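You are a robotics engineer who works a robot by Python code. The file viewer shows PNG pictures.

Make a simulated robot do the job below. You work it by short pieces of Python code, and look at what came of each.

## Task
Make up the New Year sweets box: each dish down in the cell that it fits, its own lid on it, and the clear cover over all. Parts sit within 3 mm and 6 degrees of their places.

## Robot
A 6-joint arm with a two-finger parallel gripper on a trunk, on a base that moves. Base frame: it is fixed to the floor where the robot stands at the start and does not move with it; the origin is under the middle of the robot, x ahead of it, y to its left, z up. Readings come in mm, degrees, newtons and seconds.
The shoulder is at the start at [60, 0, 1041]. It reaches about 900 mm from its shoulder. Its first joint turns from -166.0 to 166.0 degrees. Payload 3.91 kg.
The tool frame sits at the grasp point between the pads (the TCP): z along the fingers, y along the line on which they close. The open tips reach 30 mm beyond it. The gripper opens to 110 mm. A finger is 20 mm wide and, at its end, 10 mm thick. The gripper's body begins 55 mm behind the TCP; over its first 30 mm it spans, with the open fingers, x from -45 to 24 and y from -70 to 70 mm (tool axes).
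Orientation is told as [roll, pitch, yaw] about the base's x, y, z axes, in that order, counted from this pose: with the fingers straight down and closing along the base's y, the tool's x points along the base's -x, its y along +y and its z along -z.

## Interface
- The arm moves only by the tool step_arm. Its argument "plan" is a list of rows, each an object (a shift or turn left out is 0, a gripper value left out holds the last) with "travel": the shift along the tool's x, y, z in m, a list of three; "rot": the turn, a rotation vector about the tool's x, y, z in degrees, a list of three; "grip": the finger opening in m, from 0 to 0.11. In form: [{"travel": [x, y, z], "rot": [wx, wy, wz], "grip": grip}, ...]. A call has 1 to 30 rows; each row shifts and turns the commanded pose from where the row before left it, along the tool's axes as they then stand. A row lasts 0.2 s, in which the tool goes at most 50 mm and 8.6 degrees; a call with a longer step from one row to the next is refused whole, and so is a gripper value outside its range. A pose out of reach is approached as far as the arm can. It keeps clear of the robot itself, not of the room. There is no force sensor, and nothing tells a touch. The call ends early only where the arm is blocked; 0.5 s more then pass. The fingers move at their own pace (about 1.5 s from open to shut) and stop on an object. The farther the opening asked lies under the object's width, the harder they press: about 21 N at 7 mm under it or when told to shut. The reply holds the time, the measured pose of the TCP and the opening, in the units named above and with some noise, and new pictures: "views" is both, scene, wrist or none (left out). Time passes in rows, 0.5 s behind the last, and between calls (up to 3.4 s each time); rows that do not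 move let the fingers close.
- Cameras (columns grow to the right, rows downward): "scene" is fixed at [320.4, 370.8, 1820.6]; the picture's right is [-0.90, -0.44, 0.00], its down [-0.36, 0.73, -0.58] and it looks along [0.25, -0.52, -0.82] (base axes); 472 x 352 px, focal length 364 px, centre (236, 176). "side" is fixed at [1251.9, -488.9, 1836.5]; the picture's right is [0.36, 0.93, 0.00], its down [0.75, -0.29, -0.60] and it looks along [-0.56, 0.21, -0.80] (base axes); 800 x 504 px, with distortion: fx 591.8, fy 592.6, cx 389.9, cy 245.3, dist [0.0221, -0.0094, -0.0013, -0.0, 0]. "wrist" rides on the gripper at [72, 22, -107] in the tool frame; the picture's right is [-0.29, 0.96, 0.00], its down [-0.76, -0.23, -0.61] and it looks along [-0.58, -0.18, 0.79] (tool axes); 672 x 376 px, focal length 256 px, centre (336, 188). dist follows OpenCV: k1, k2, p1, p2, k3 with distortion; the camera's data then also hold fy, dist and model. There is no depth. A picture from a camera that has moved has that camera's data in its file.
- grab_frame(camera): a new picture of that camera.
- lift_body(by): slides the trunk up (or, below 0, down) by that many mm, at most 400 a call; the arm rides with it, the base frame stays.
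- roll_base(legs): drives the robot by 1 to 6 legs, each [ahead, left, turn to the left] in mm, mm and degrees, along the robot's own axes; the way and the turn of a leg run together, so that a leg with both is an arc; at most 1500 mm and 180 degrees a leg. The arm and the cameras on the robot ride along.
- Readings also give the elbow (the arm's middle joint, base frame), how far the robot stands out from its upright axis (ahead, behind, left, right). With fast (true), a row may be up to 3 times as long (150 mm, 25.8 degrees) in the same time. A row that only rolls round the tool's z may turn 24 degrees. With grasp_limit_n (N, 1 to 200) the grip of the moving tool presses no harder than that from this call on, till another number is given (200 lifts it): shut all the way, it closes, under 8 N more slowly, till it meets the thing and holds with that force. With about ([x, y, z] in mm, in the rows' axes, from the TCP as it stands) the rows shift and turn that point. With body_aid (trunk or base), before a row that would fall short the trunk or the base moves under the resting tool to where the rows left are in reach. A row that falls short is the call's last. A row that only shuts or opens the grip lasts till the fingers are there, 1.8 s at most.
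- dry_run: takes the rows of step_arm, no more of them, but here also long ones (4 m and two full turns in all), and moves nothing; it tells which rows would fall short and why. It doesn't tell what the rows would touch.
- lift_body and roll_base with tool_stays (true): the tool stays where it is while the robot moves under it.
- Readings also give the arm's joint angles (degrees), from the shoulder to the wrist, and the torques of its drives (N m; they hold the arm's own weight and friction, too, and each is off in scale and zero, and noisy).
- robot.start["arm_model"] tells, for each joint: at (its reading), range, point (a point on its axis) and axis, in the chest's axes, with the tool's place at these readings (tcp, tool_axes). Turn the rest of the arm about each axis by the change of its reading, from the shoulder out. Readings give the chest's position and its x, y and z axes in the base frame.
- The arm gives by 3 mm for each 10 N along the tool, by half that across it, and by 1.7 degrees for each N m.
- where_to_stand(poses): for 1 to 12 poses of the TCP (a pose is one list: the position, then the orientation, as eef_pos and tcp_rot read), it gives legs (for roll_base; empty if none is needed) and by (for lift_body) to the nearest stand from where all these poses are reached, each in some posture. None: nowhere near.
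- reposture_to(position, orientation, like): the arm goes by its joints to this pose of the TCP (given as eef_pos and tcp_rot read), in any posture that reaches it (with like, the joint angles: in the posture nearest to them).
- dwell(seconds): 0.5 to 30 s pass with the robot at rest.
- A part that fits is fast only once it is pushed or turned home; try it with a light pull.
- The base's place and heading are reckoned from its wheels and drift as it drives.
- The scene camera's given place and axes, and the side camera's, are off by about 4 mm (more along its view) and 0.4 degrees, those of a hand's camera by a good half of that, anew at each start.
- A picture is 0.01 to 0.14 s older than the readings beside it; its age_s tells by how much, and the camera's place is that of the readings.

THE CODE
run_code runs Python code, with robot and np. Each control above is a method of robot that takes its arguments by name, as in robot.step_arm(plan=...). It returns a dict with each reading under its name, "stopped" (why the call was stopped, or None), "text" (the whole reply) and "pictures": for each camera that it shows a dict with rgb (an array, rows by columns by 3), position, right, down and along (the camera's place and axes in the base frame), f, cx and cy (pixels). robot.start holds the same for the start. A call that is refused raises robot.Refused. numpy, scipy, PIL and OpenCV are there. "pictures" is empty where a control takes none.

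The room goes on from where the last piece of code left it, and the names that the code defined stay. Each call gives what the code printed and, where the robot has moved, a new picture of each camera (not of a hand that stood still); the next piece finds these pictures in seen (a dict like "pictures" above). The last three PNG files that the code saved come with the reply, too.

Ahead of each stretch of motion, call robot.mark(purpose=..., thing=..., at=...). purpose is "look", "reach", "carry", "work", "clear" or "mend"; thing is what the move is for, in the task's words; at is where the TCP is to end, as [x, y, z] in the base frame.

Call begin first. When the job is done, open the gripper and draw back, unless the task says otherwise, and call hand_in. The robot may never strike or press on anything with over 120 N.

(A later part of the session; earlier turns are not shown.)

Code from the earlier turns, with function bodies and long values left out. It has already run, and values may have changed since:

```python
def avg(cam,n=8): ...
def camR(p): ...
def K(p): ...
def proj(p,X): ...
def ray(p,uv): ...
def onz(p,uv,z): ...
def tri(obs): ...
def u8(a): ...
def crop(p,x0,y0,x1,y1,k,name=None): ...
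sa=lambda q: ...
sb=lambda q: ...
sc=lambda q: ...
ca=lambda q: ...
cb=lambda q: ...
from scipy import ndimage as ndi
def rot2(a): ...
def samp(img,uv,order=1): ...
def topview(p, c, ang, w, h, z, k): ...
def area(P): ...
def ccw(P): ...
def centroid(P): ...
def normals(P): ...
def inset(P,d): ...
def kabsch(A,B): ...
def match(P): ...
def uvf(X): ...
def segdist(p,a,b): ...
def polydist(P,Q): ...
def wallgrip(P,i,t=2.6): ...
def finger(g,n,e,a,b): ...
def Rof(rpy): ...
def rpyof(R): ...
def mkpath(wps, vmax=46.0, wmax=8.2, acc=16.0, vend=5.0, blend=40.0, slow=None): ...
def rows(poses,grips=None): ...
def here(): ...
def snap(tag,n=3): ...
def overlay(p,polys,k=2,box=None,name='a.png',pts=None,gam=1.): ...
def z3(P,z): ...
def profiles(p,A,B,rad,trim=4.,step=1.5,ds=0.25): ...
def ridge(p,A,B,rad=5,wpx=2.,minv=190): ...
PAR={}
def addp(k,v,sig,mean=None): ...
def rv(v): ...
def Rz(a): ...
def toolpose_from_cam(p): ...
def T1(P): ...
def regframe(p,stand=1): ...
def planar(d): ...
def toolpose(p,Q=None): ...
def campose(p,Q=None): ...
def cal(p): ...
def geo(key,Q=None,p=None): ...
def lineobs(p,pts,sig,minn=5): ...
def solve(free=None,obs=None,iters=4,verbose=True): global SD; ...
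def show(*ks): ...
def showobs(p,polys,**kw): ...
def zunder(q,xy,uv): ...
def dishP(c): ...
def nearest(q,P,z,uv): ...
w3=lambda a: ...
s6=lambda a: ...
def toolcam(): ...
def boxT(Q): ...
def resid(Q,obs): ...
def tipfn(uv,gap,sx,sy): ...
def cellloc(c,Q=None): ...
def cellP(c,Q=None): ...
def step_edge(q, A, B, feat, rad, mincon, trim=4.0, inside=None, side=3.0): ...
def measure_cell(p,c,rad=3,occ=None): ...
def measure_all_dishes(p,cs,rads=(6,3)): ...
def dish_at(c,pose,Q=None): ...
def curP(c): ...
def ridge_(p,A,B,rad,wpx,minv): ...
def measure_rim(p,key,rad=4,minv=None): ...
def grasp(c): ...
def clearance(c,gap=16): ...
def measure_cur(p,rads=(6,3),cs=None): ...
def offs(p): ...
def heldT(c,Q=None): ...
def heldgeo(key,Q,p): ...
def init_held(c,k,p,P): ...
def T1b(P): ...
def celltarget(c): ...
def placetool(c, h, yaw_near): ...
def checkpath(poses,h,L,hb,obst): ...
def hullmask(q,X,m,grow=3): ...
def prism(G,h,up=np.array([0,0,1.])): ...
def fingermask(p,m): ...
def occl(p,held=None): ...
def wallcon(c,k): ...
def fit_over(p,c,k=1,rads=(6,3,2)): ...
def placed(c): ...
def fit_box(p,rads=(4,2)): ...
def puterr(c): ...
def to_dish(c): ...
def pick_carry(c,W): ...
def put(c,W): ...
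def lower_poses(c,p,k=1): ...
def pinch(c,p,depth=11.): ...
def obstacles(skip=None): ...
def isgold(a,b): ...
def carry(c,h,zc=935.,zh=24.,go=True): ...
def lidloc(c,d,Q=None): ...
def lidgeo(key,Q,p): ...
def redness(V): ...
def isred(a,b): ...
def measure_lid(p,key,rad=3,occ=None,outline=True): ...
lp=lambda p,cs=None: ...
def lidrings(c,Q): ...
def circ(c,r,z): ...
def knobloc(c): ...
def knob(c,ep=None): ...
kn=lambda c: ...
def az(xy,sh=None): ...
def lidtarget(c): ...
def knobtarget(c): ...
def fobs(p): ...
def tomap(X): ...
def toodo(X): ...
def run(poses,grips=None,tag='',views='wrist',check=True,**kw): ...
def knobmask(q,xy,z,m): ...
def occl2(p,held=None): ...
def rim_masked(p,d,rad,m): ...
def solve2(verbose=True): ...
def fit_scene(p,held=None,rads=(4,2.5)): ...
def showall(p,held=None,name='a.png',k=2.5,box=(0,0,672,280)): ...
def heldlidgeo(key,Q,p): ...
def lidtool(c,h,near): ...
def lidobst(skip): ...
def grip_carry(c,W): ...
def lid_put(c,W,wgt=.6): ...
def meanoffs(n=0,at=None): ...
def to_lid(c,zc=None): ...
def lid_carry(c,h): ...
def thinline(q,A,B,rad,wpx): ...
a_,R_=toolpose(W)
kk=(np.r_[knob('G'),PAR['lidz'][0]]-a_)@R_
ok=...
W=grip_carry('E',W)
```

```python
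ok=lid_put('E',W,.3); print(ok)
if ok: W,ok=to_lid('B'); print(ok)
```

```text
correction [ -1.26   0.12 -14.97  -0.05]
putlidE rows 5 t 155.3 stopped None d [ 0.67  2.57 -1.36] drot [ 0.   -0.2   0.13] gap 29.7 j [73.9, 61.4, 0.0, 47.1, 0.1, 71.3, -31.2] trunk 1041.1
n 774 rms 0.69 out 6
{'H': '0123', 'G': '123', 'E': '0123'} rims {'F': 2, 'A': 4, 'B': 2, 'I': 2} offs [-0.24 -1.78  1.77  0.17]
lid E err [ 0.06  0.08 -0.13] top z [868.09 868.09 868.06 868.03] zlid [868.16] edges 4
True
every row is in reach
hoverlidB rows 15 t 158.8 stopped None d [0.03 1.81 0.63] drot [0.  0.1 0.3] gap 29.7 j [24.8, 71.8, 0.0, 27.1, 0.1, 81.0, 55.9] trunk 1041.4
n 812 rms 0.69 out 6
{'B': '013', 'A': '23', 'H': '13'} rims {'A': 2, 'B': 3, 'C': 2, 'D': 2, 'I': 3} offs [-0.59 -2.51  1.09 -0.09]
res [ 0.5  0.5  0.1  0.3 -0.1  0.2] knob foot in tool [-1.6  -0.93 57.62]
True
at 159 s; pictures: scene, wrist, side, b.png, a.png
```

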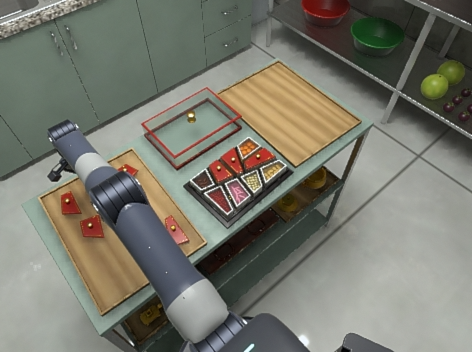

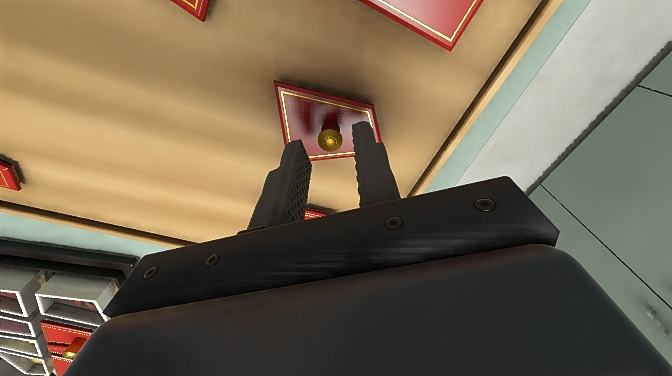

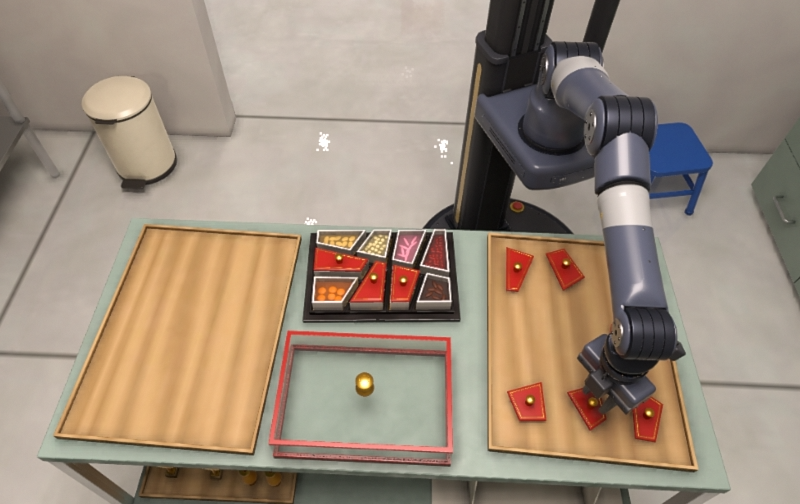

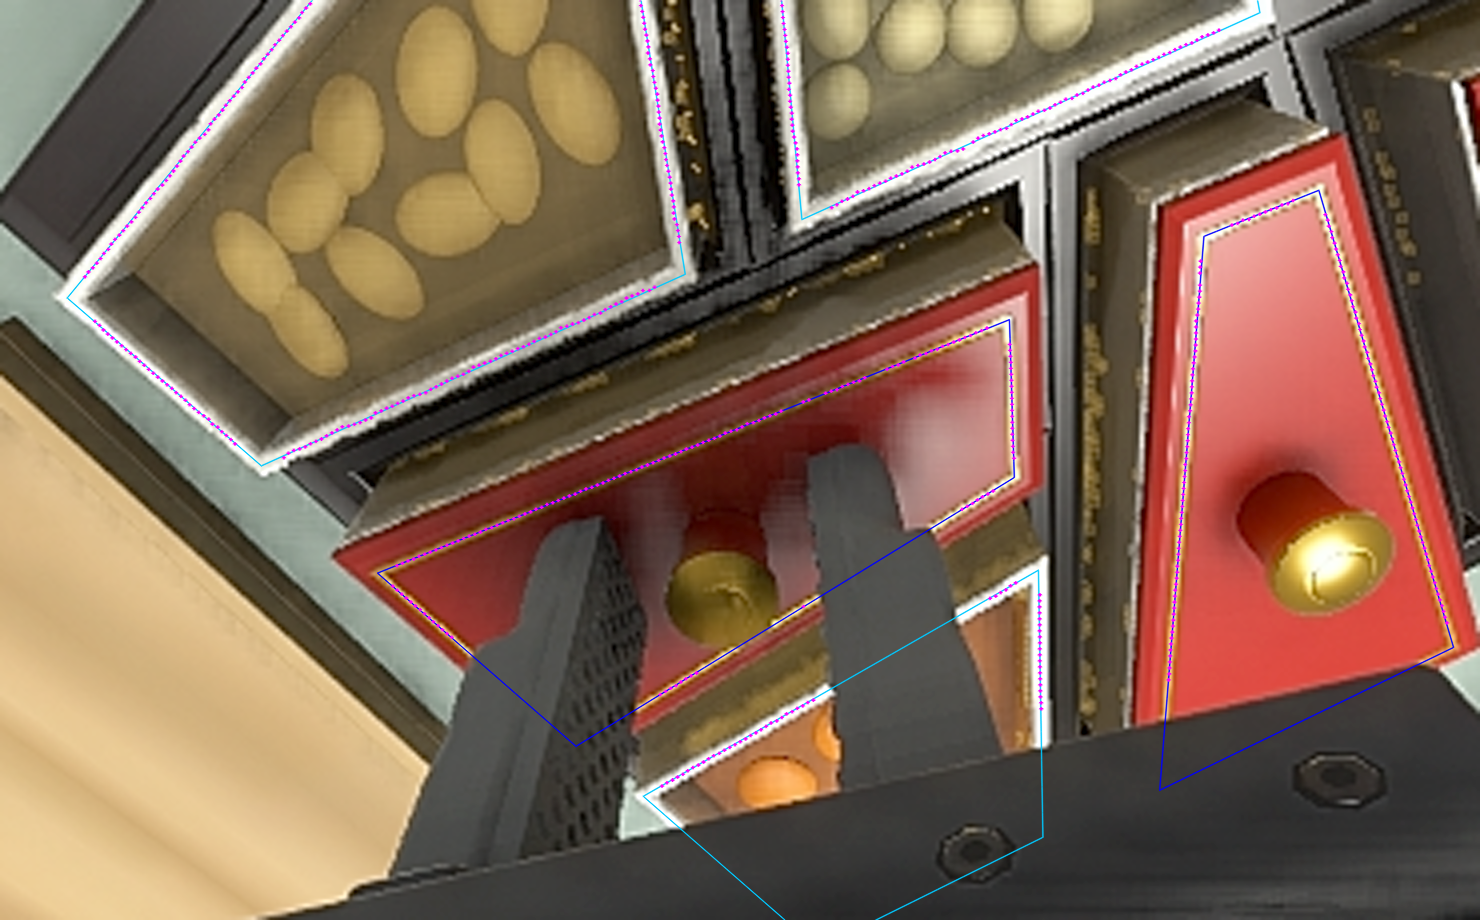

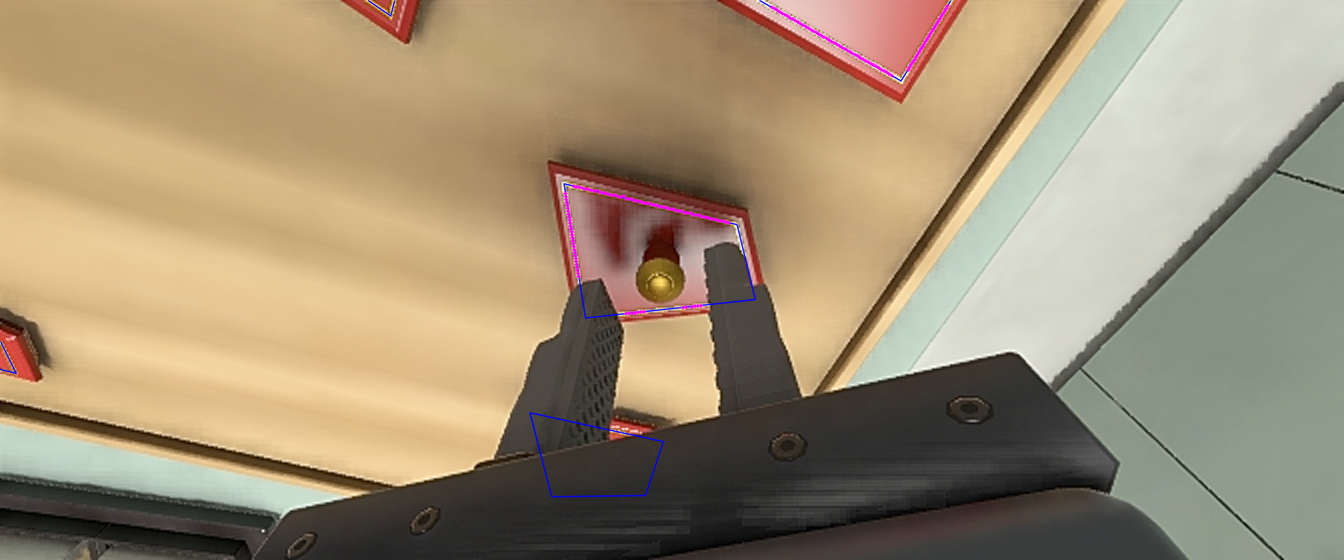

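```python
W=grip_carry('B',W)
```

```text
griplidB rows 4 t 161.0 stopped None d [ 0.7   1.48 -0.64] drot [-0.1  0.1  0.3] gap 14.5 j [25.1, 73.8, 0.0, 27.4, 0.1, 78.8, 55.7] trunk 1041.4
(13.3, 'G', array([ 561., -241.,  917.,   69.])) every row is in reach 22
overlidB rows 22 t 166.6 stopped None d [0.77 2.08 0.03] drot [-0.1  -0.2  -0.32] gap 14.5 j [73.3, 47.1, 0.0, 71.9, 0.0, 61.1, -141.1] trunk 1040.4
n 848 rms 0.68 out 6
{'H': '3', 'G': '013', 'E': '012', 'held': '023'} rims {'F': 3, 'A': 3, 'B': 1, 'C': 1} offs [-1.07 -1.62  1.28  0.41]
planned [  0.    0.   33.5   0.    0.  -89.4]
  heldlidB [  0.34   0.02  33.44   0.2   -0.02 -89.52] +- [0.25 0.13 0.49 1.24 1.69 0.48]
off target [-0.96  0.27] 0.48
at 167 s; pictures: scene, wrist, side, c.png
```

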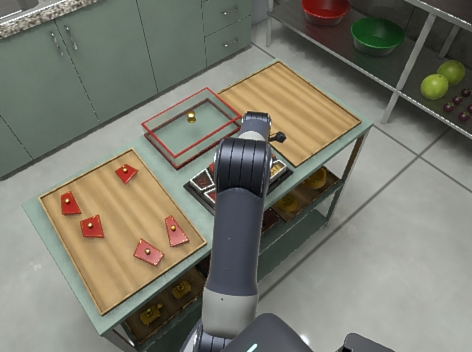

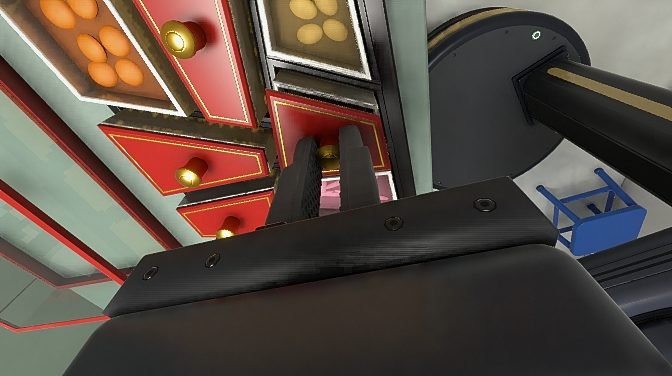

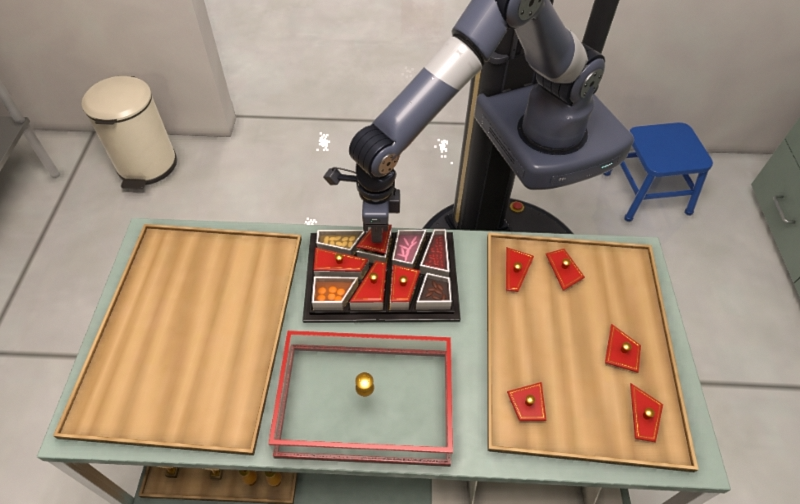

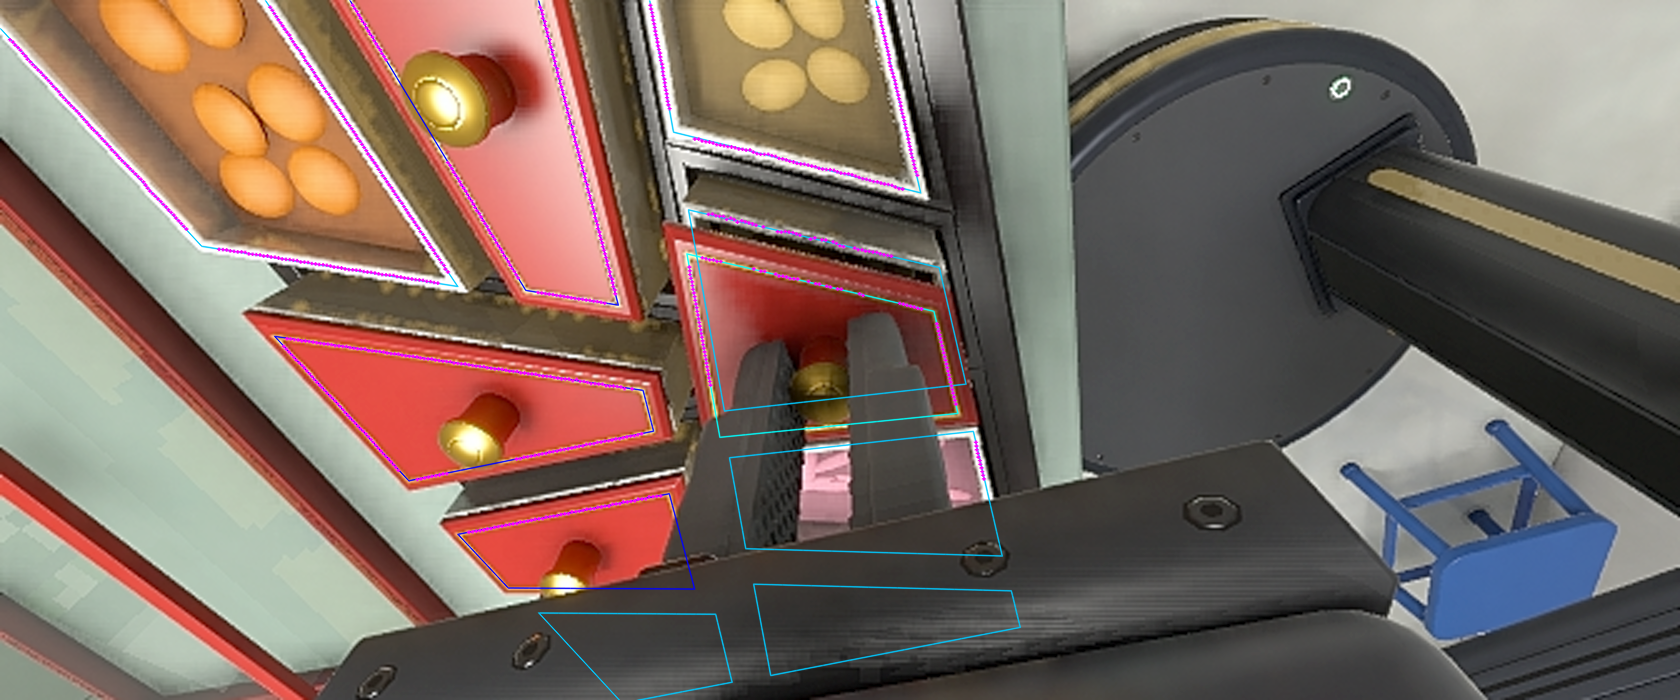

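```python
ok=lid_put('B',W,.35); print(ok)
if ok: W,ok=to_lid('D'); print(ok)
```

```text
correction [ -0.36   0.29 -14.44   0.28]
putlidB rows 5 t 167.8 stopped None d [-1.07  2.41  0.36] drot [ 0.1 -0.3  0. ] gap 29.8 j [73.4, 48.2, 0.0, 72.5, 0.0, 59.5, -141.7] trunk 1040.4
n 882 rms 0.67 out 7
{'H': '03', 'G': '013', 'E': '012', 'B': '03'} rims {'F': 3, 'A': 3, 'C': 1} offs [-0.44 -2.    0.24  0.17]
lid B err [-0.05  0.34  0.07] top z [868.02 867.98 868.32 868.3 ] zlid [868.16] edges 2
True
every row is in reach
hoverlidD rows 10 t 170.3 stopped None d [ 0.75  3.12 -0.22] drot [-0.1  0.2  0.1] gap 29.8 j [40.2, 34.5, 0.0, 100.5, -0.2, 44.9, -99.1] trunk 1040.1
n 896 rms 0.76 out 9
{'D': '0123', 'I': '013'} rims {} offs [-0.38 -2.97  1.84  0.04]
res [-0.  -0.1  0.2 -0.2  0.2  0.1 -0.   0.1] knob foot in tool [ 1.4  -0.57 57.03]
True
at 170 s; pictures: scene, wrist, side, b.png, a.png
```

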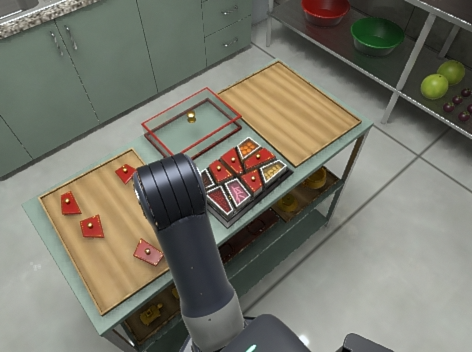

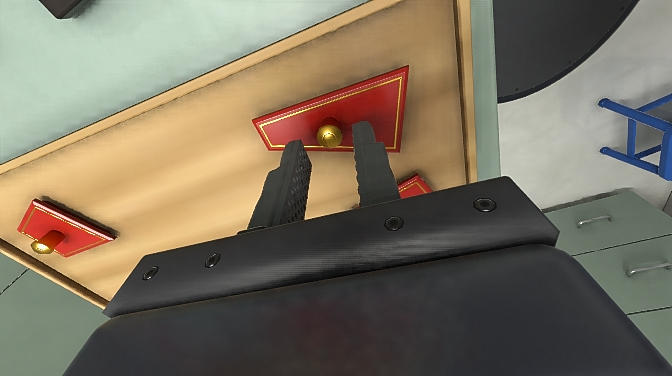

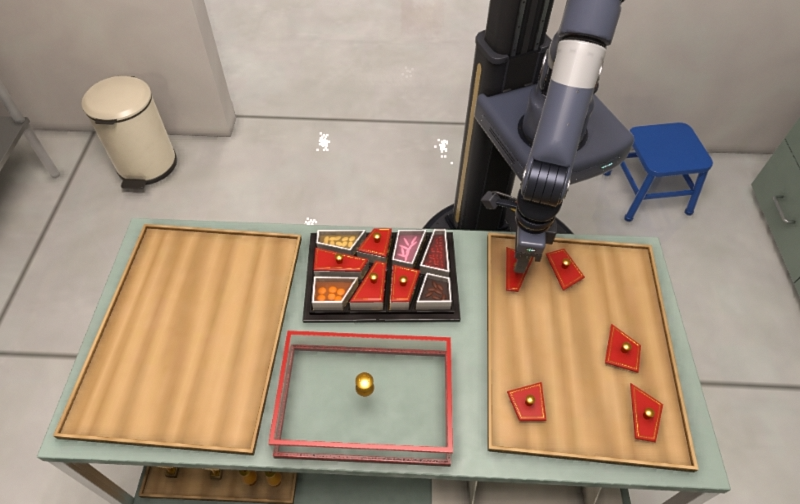

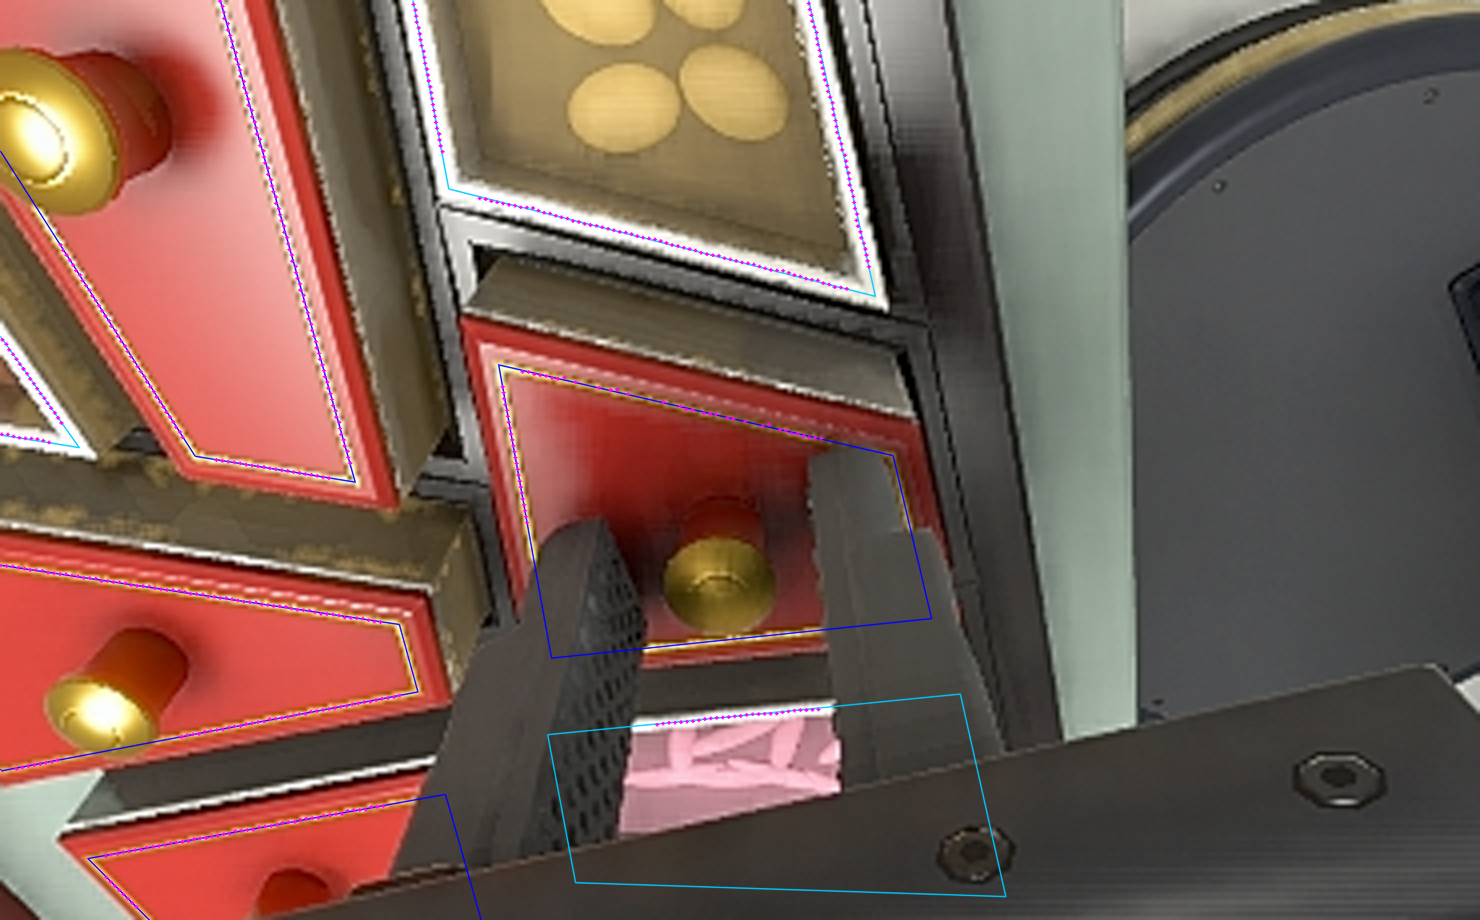

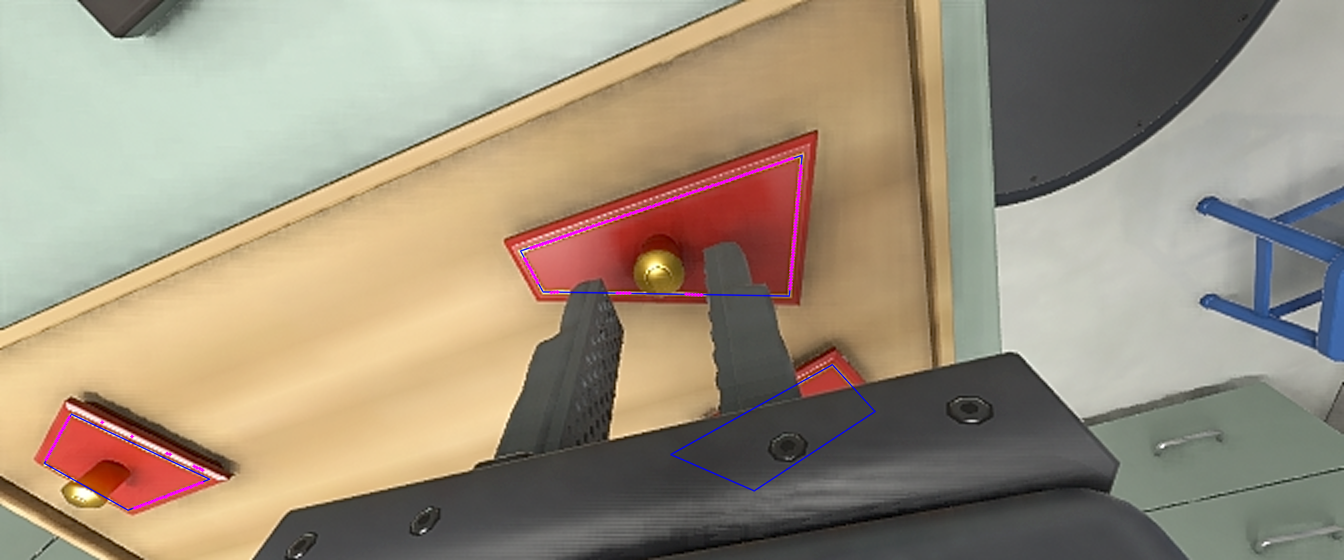

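```python
W=grip_carry('D',W)
```

```text
griplidD rows 4 t 172.3 stopped None d [0.47 2.32 0.28] drot [0.  0.  0.2] gap 14.4 j [40.5, 37.7, 0.0, 100.7, -0.2, 41.6, -99.5] trunk 1040.1
(13.4, 'H', array([ 620., -133.,  917., -112.])) every row is in reach 24
overlidD rows 24 t 177.5 stopped None d [1.7  0.02 0.25] drot [ 0.1  -0.2   0.08] gap 14.4 j [61.8, 37.6, 0.0, 89.4, -0.1, 52.8, 51.5] trunk 1040.1
n 920 rms 0.75 out 9
{'H': '12', 'held': '0123'} rims {'C': 1, 'D': 1, 'I': 4} offs [-0.82 -1.17  1.54  0.09]
planned [ 0.    0.   33.5   0.    0.   91.92]
  heldlidD [ 0.38  0.01 33.31 -0.03 -0.26 92.  ] +- [0.21 0.18 0.36 0.87 0.76 0.38]
off target [-0.82  0.18] -0.07
at 177 s; pictures: scene, wrist, side, c.png
```

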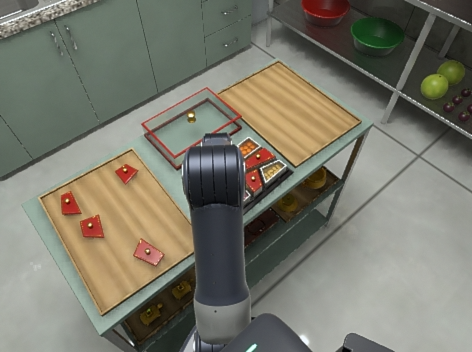

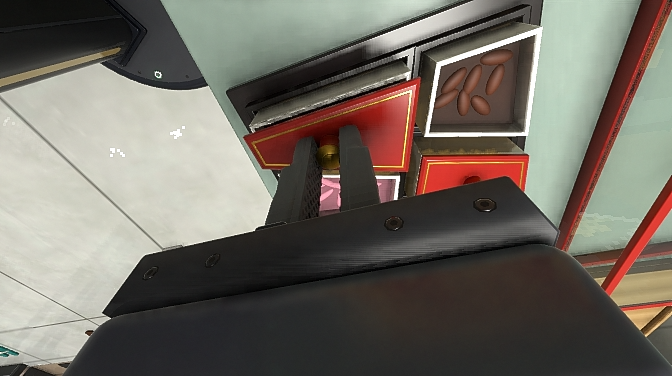

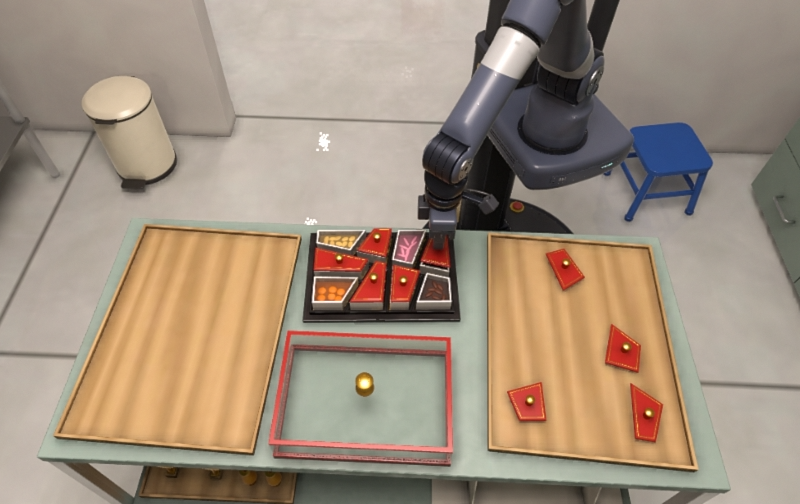

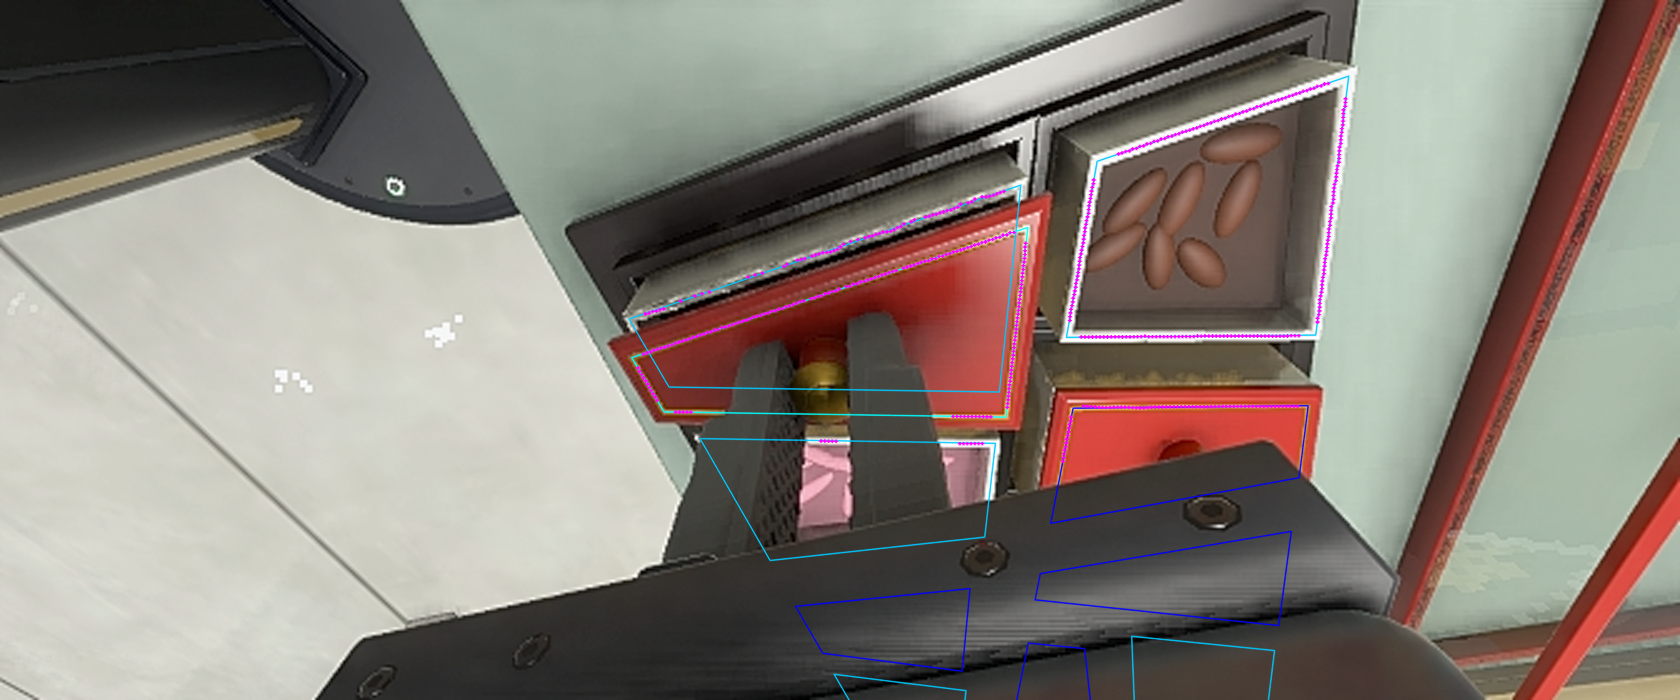

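```python
ok=lid_put('D',W,.35); print(ok)
if ok: W,ok=to_lid('C'); print(ok)
```

```text
correction [ -0.45  -0.12 -14.45  -0.07]
putlidD rows 5 t 178.7 stopped None d [ 0.32  2.49 -1.5 ] drot [ 0.3  -0.3   0.25] gap 29.8 j [61.9, 39.0, 0.0, 90.1, -0.1, 50.6, 51.3] trunk 1040.1
n 938 rms 0.75 out 9
{'H': '1', 'D': '012'} rims {'C': 1, 'I': 4} offs [ 0.06 -1.74  0.95 -0.06]
lid D err [-0.05  0.12  0.15] top z [868.32 868.43 868.13 868.1 ] zlid [868.15] edges 3
True
every row is in reach
hoverlidC rows 10 t 181.1 stopped None d [1.64 3.11 1.16] drot [ 0.3 -0.2  0.2] gap 29.8 j [25.9, 31.4, 0.0, 105.7, -0.4, 42.8, 105.1] trunk 1040.1
n 944 rms 0.74 out 9
{'C': '123'} rims {} offs [-1.83 -2.94  0.49 -0.06]
res [ 0.3  0.4 -0.4 -0.2  0.7  0.2] knob foot in tool [-1.93 -0.58 58.59]
True
at 181 s; pictures: scene, wrist, side, b.png, a.png
```

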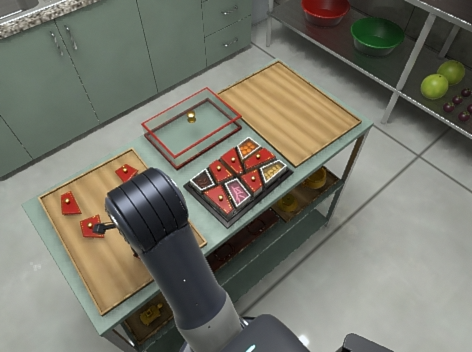

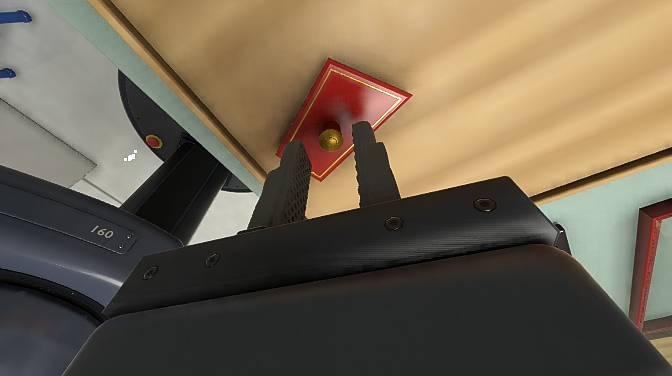

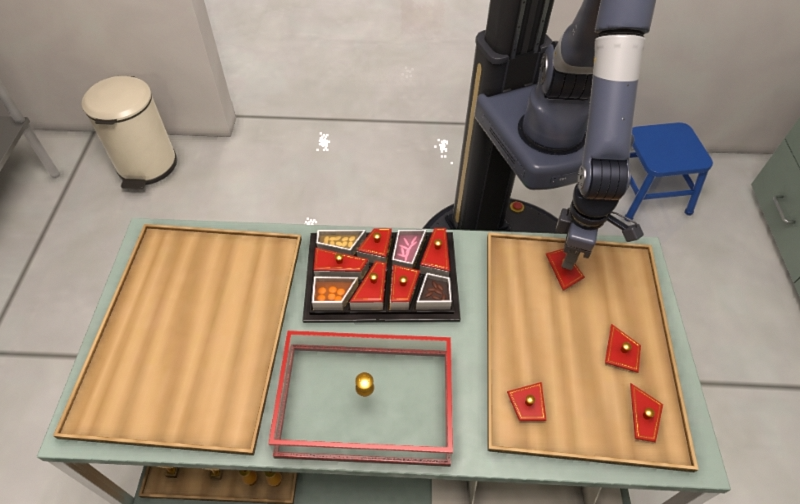

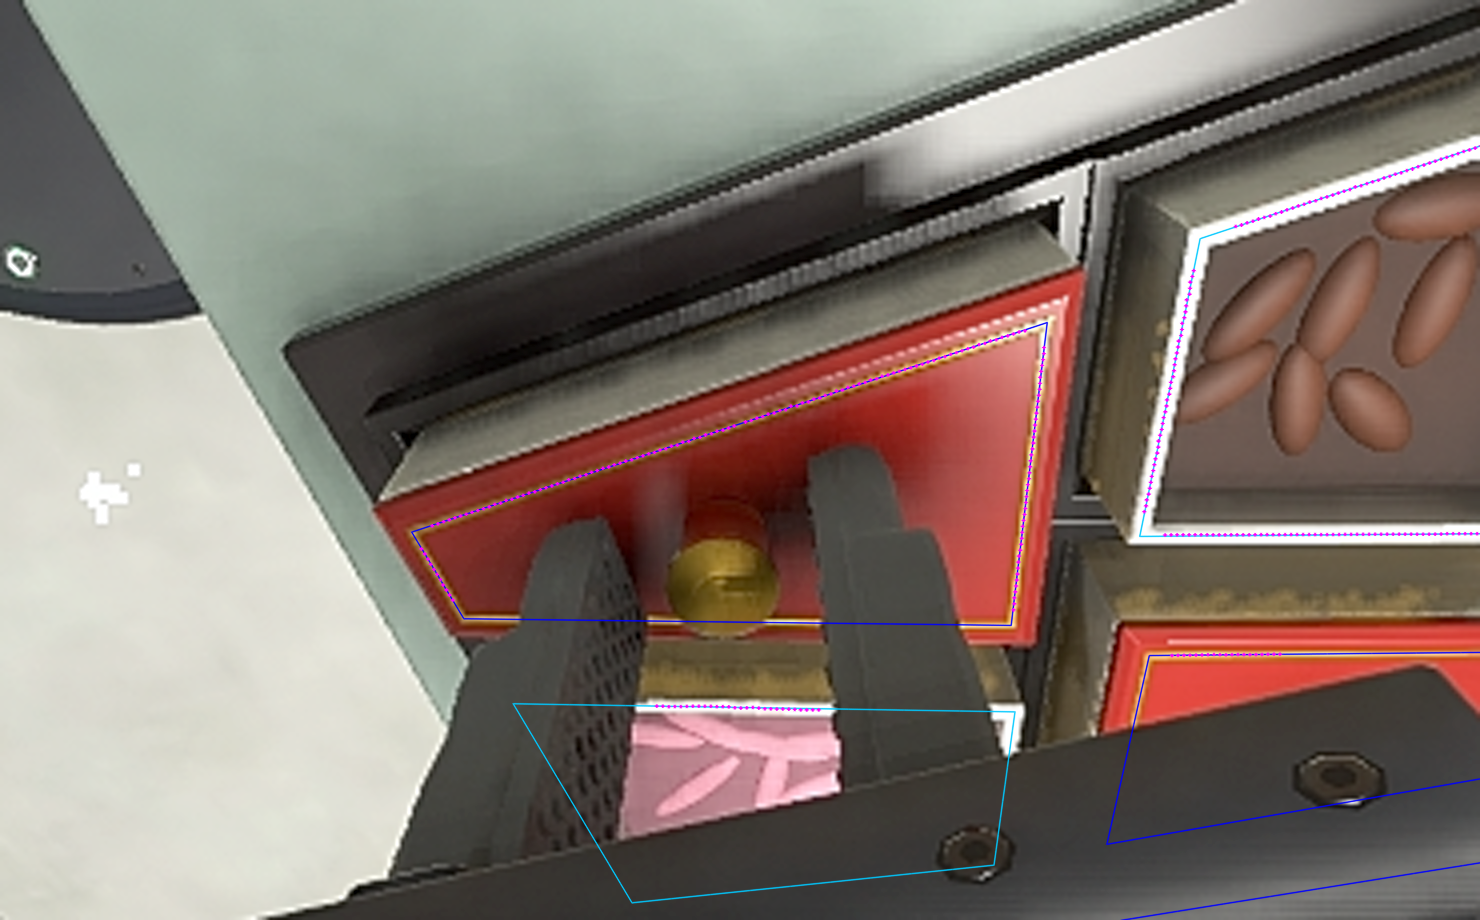

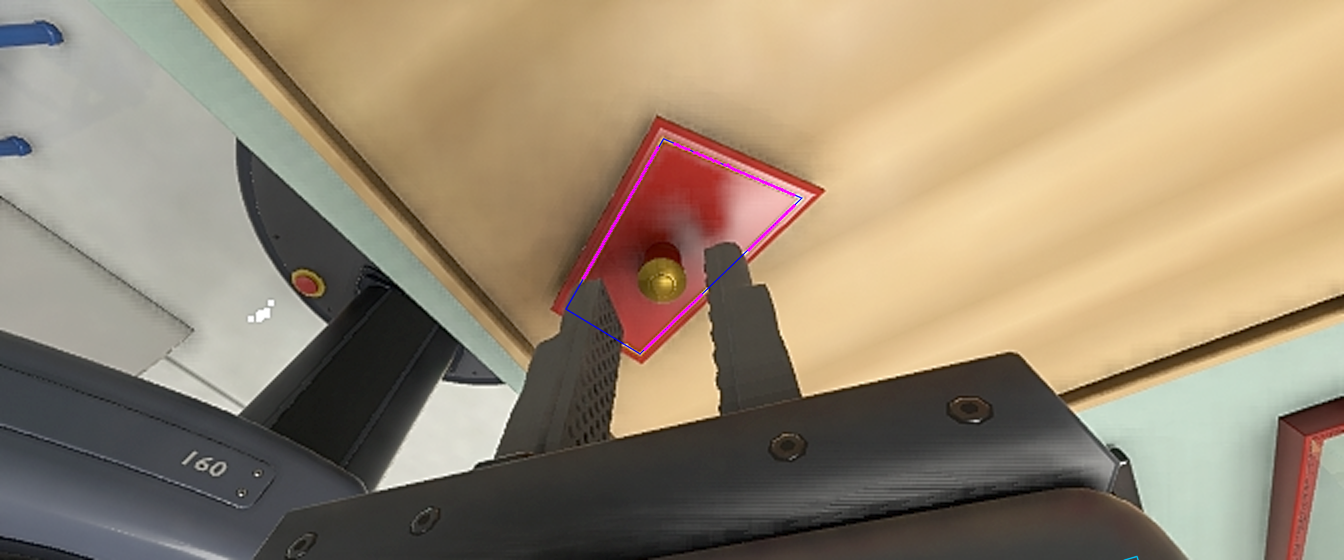

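```python
W=grip_carry('C',W)
```

```text
griplidC rows 4 t 182.5 stopped None d [0.12 2.25 0.21] drot [ 0.1 -0.3  0.3] gap 14.7 j [26.3, 34.7, 0.0, 106.6, -0.3, 38.6, 104.7] trunk 1040.1
(12.6, 'B', array([ 591., -186.,  917.,   18.])) every row is in reach 22
overlidC rows 22 t 187.3 stopped None d [-0.12  2.41  0.85] drot [-0.2  0.1 -0.1] gap 14.7 j [68.0, 41.7, 0.0, 81.8, -0.1, 56.4, -85.1] trunk 1040.1
n 990 rms 0.73 out 9
{'G': '123', 'E': '0123', 'B': '0123', 'D': '123', 'held': '123'} rims {'F': 4, 'A': 2} offs [ 1.05 -1.72  0.75  0.23]
planned [  0.     0.    33.5    0.     0.   -38.65]
  heldlidC [  0.41  -0.03  33.53   0.36   0.08 -38.54] +- [0.21 0.13 0.65 0.98 0.99 0.32]
off target [1.67 0.11] 0.05
at 187 s; pictures: scene, wrist, side, c.png
```

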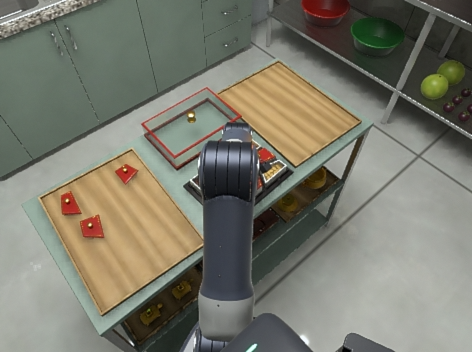

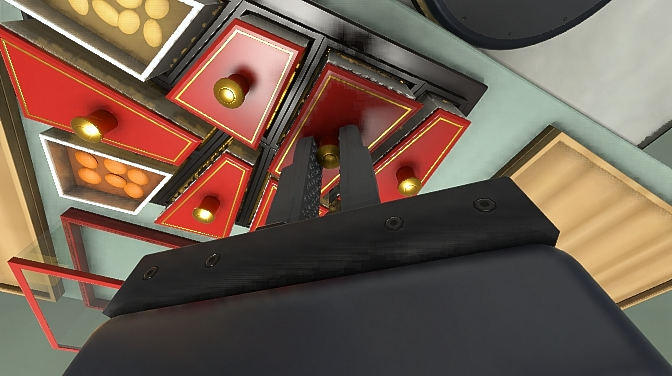

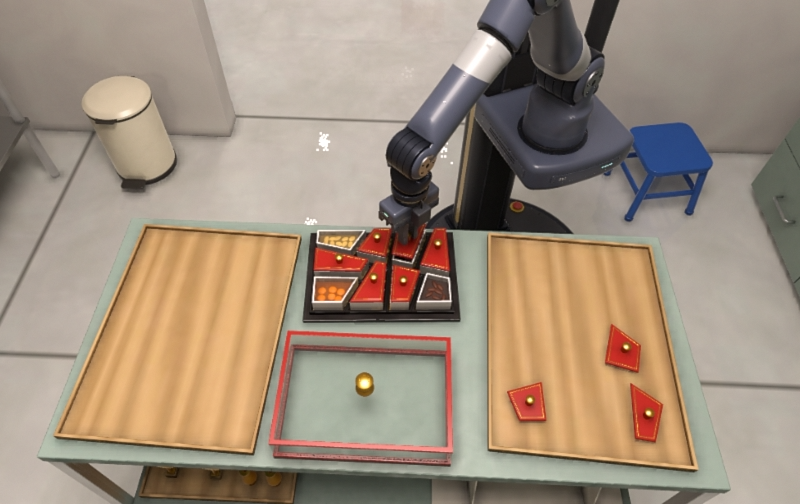

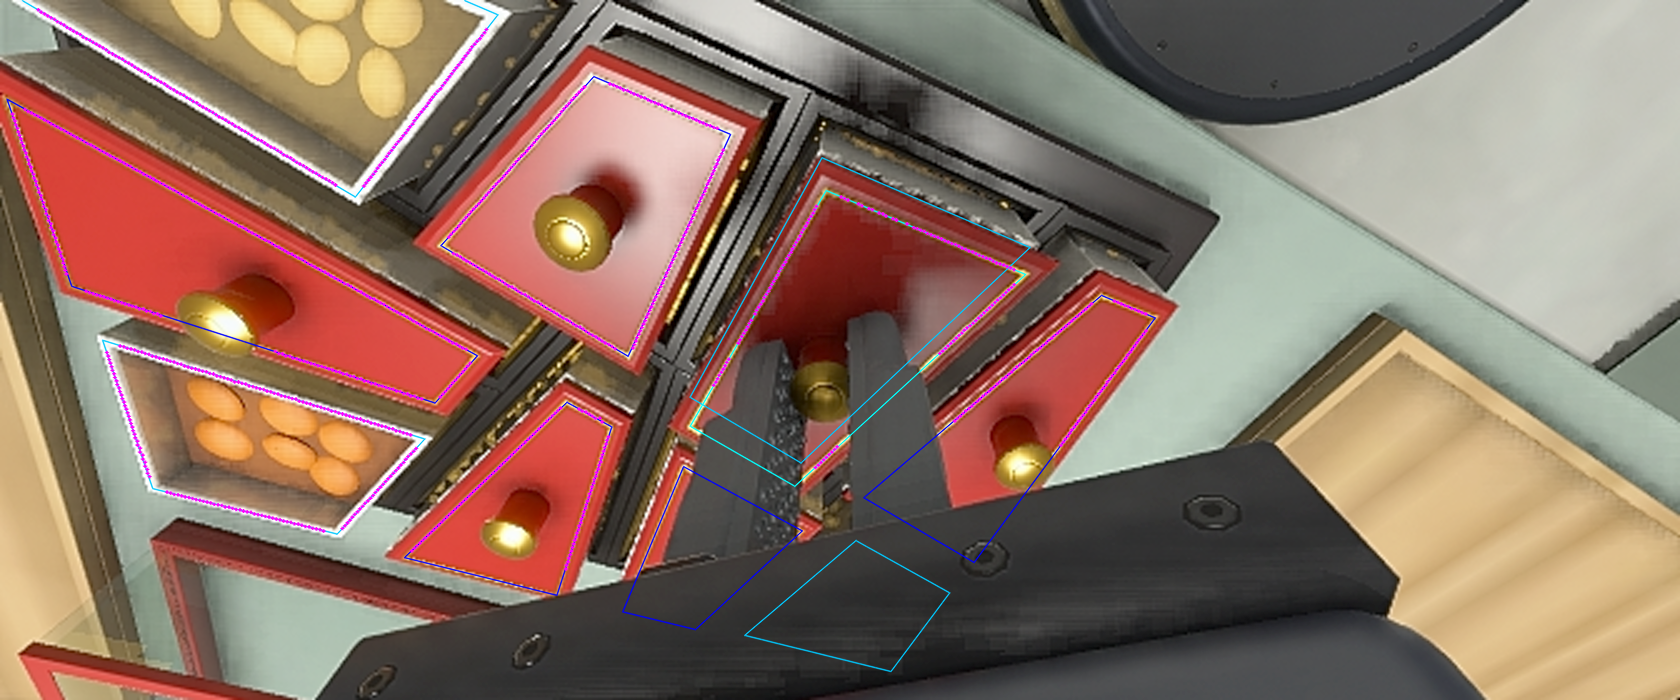

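```python
ok=lid_put('C',W,.3); print(ok)
if ok: W,ok=to_lid('F'); print(ok)
```

```text
correction [  0.85   0.14 -14.55  -0.05]
putlidC rows 5 t 188.5 stopped None d [-0.68  1.77  0.4 ] drot [-0.1   0.1  -0.26] gap 29.4 j [67.9, 43.3, 0.0, 82.1, -0.1, 54.5, -84.9] trunk 1040.1
n 1036 rms 0.72 out 9
{'G': '0123', 'E': '012', 'B': '0123', 'D': '123', 'C': '123'} rims {'F': 4, 'A': 2} offs [ 0.58 -1.49  1.64  0.3 ]
lid C err [-0.22  0.55 -0.22] top z [867.99 868.09 868.25 868.09] zlid [868.15] edges 3
True
every row is in reach
hoverlidF rows 14 t 191.9 stopped None d [-0.93  2.19 -2.16] drot [ 0.  -0.1  0.1] gap 29.4 j [17.0, 53.4, 0.0, 64.4, -0.2, 62.1, 14.0] trunk 1041.0
n 1044 rms 0.71 out 9
{'F': '0123'} rims {} offs [ 0.03 -1.3   3.09  0.2 ]
res [-0.4 -0.   0.  -0.2  0.1 -0.4 -0.1  0.1] knob foot in tool [-0.14  0.6  55.81]
True
at 192 s; pictures: scene, wrist, side, b.png, a.png
```

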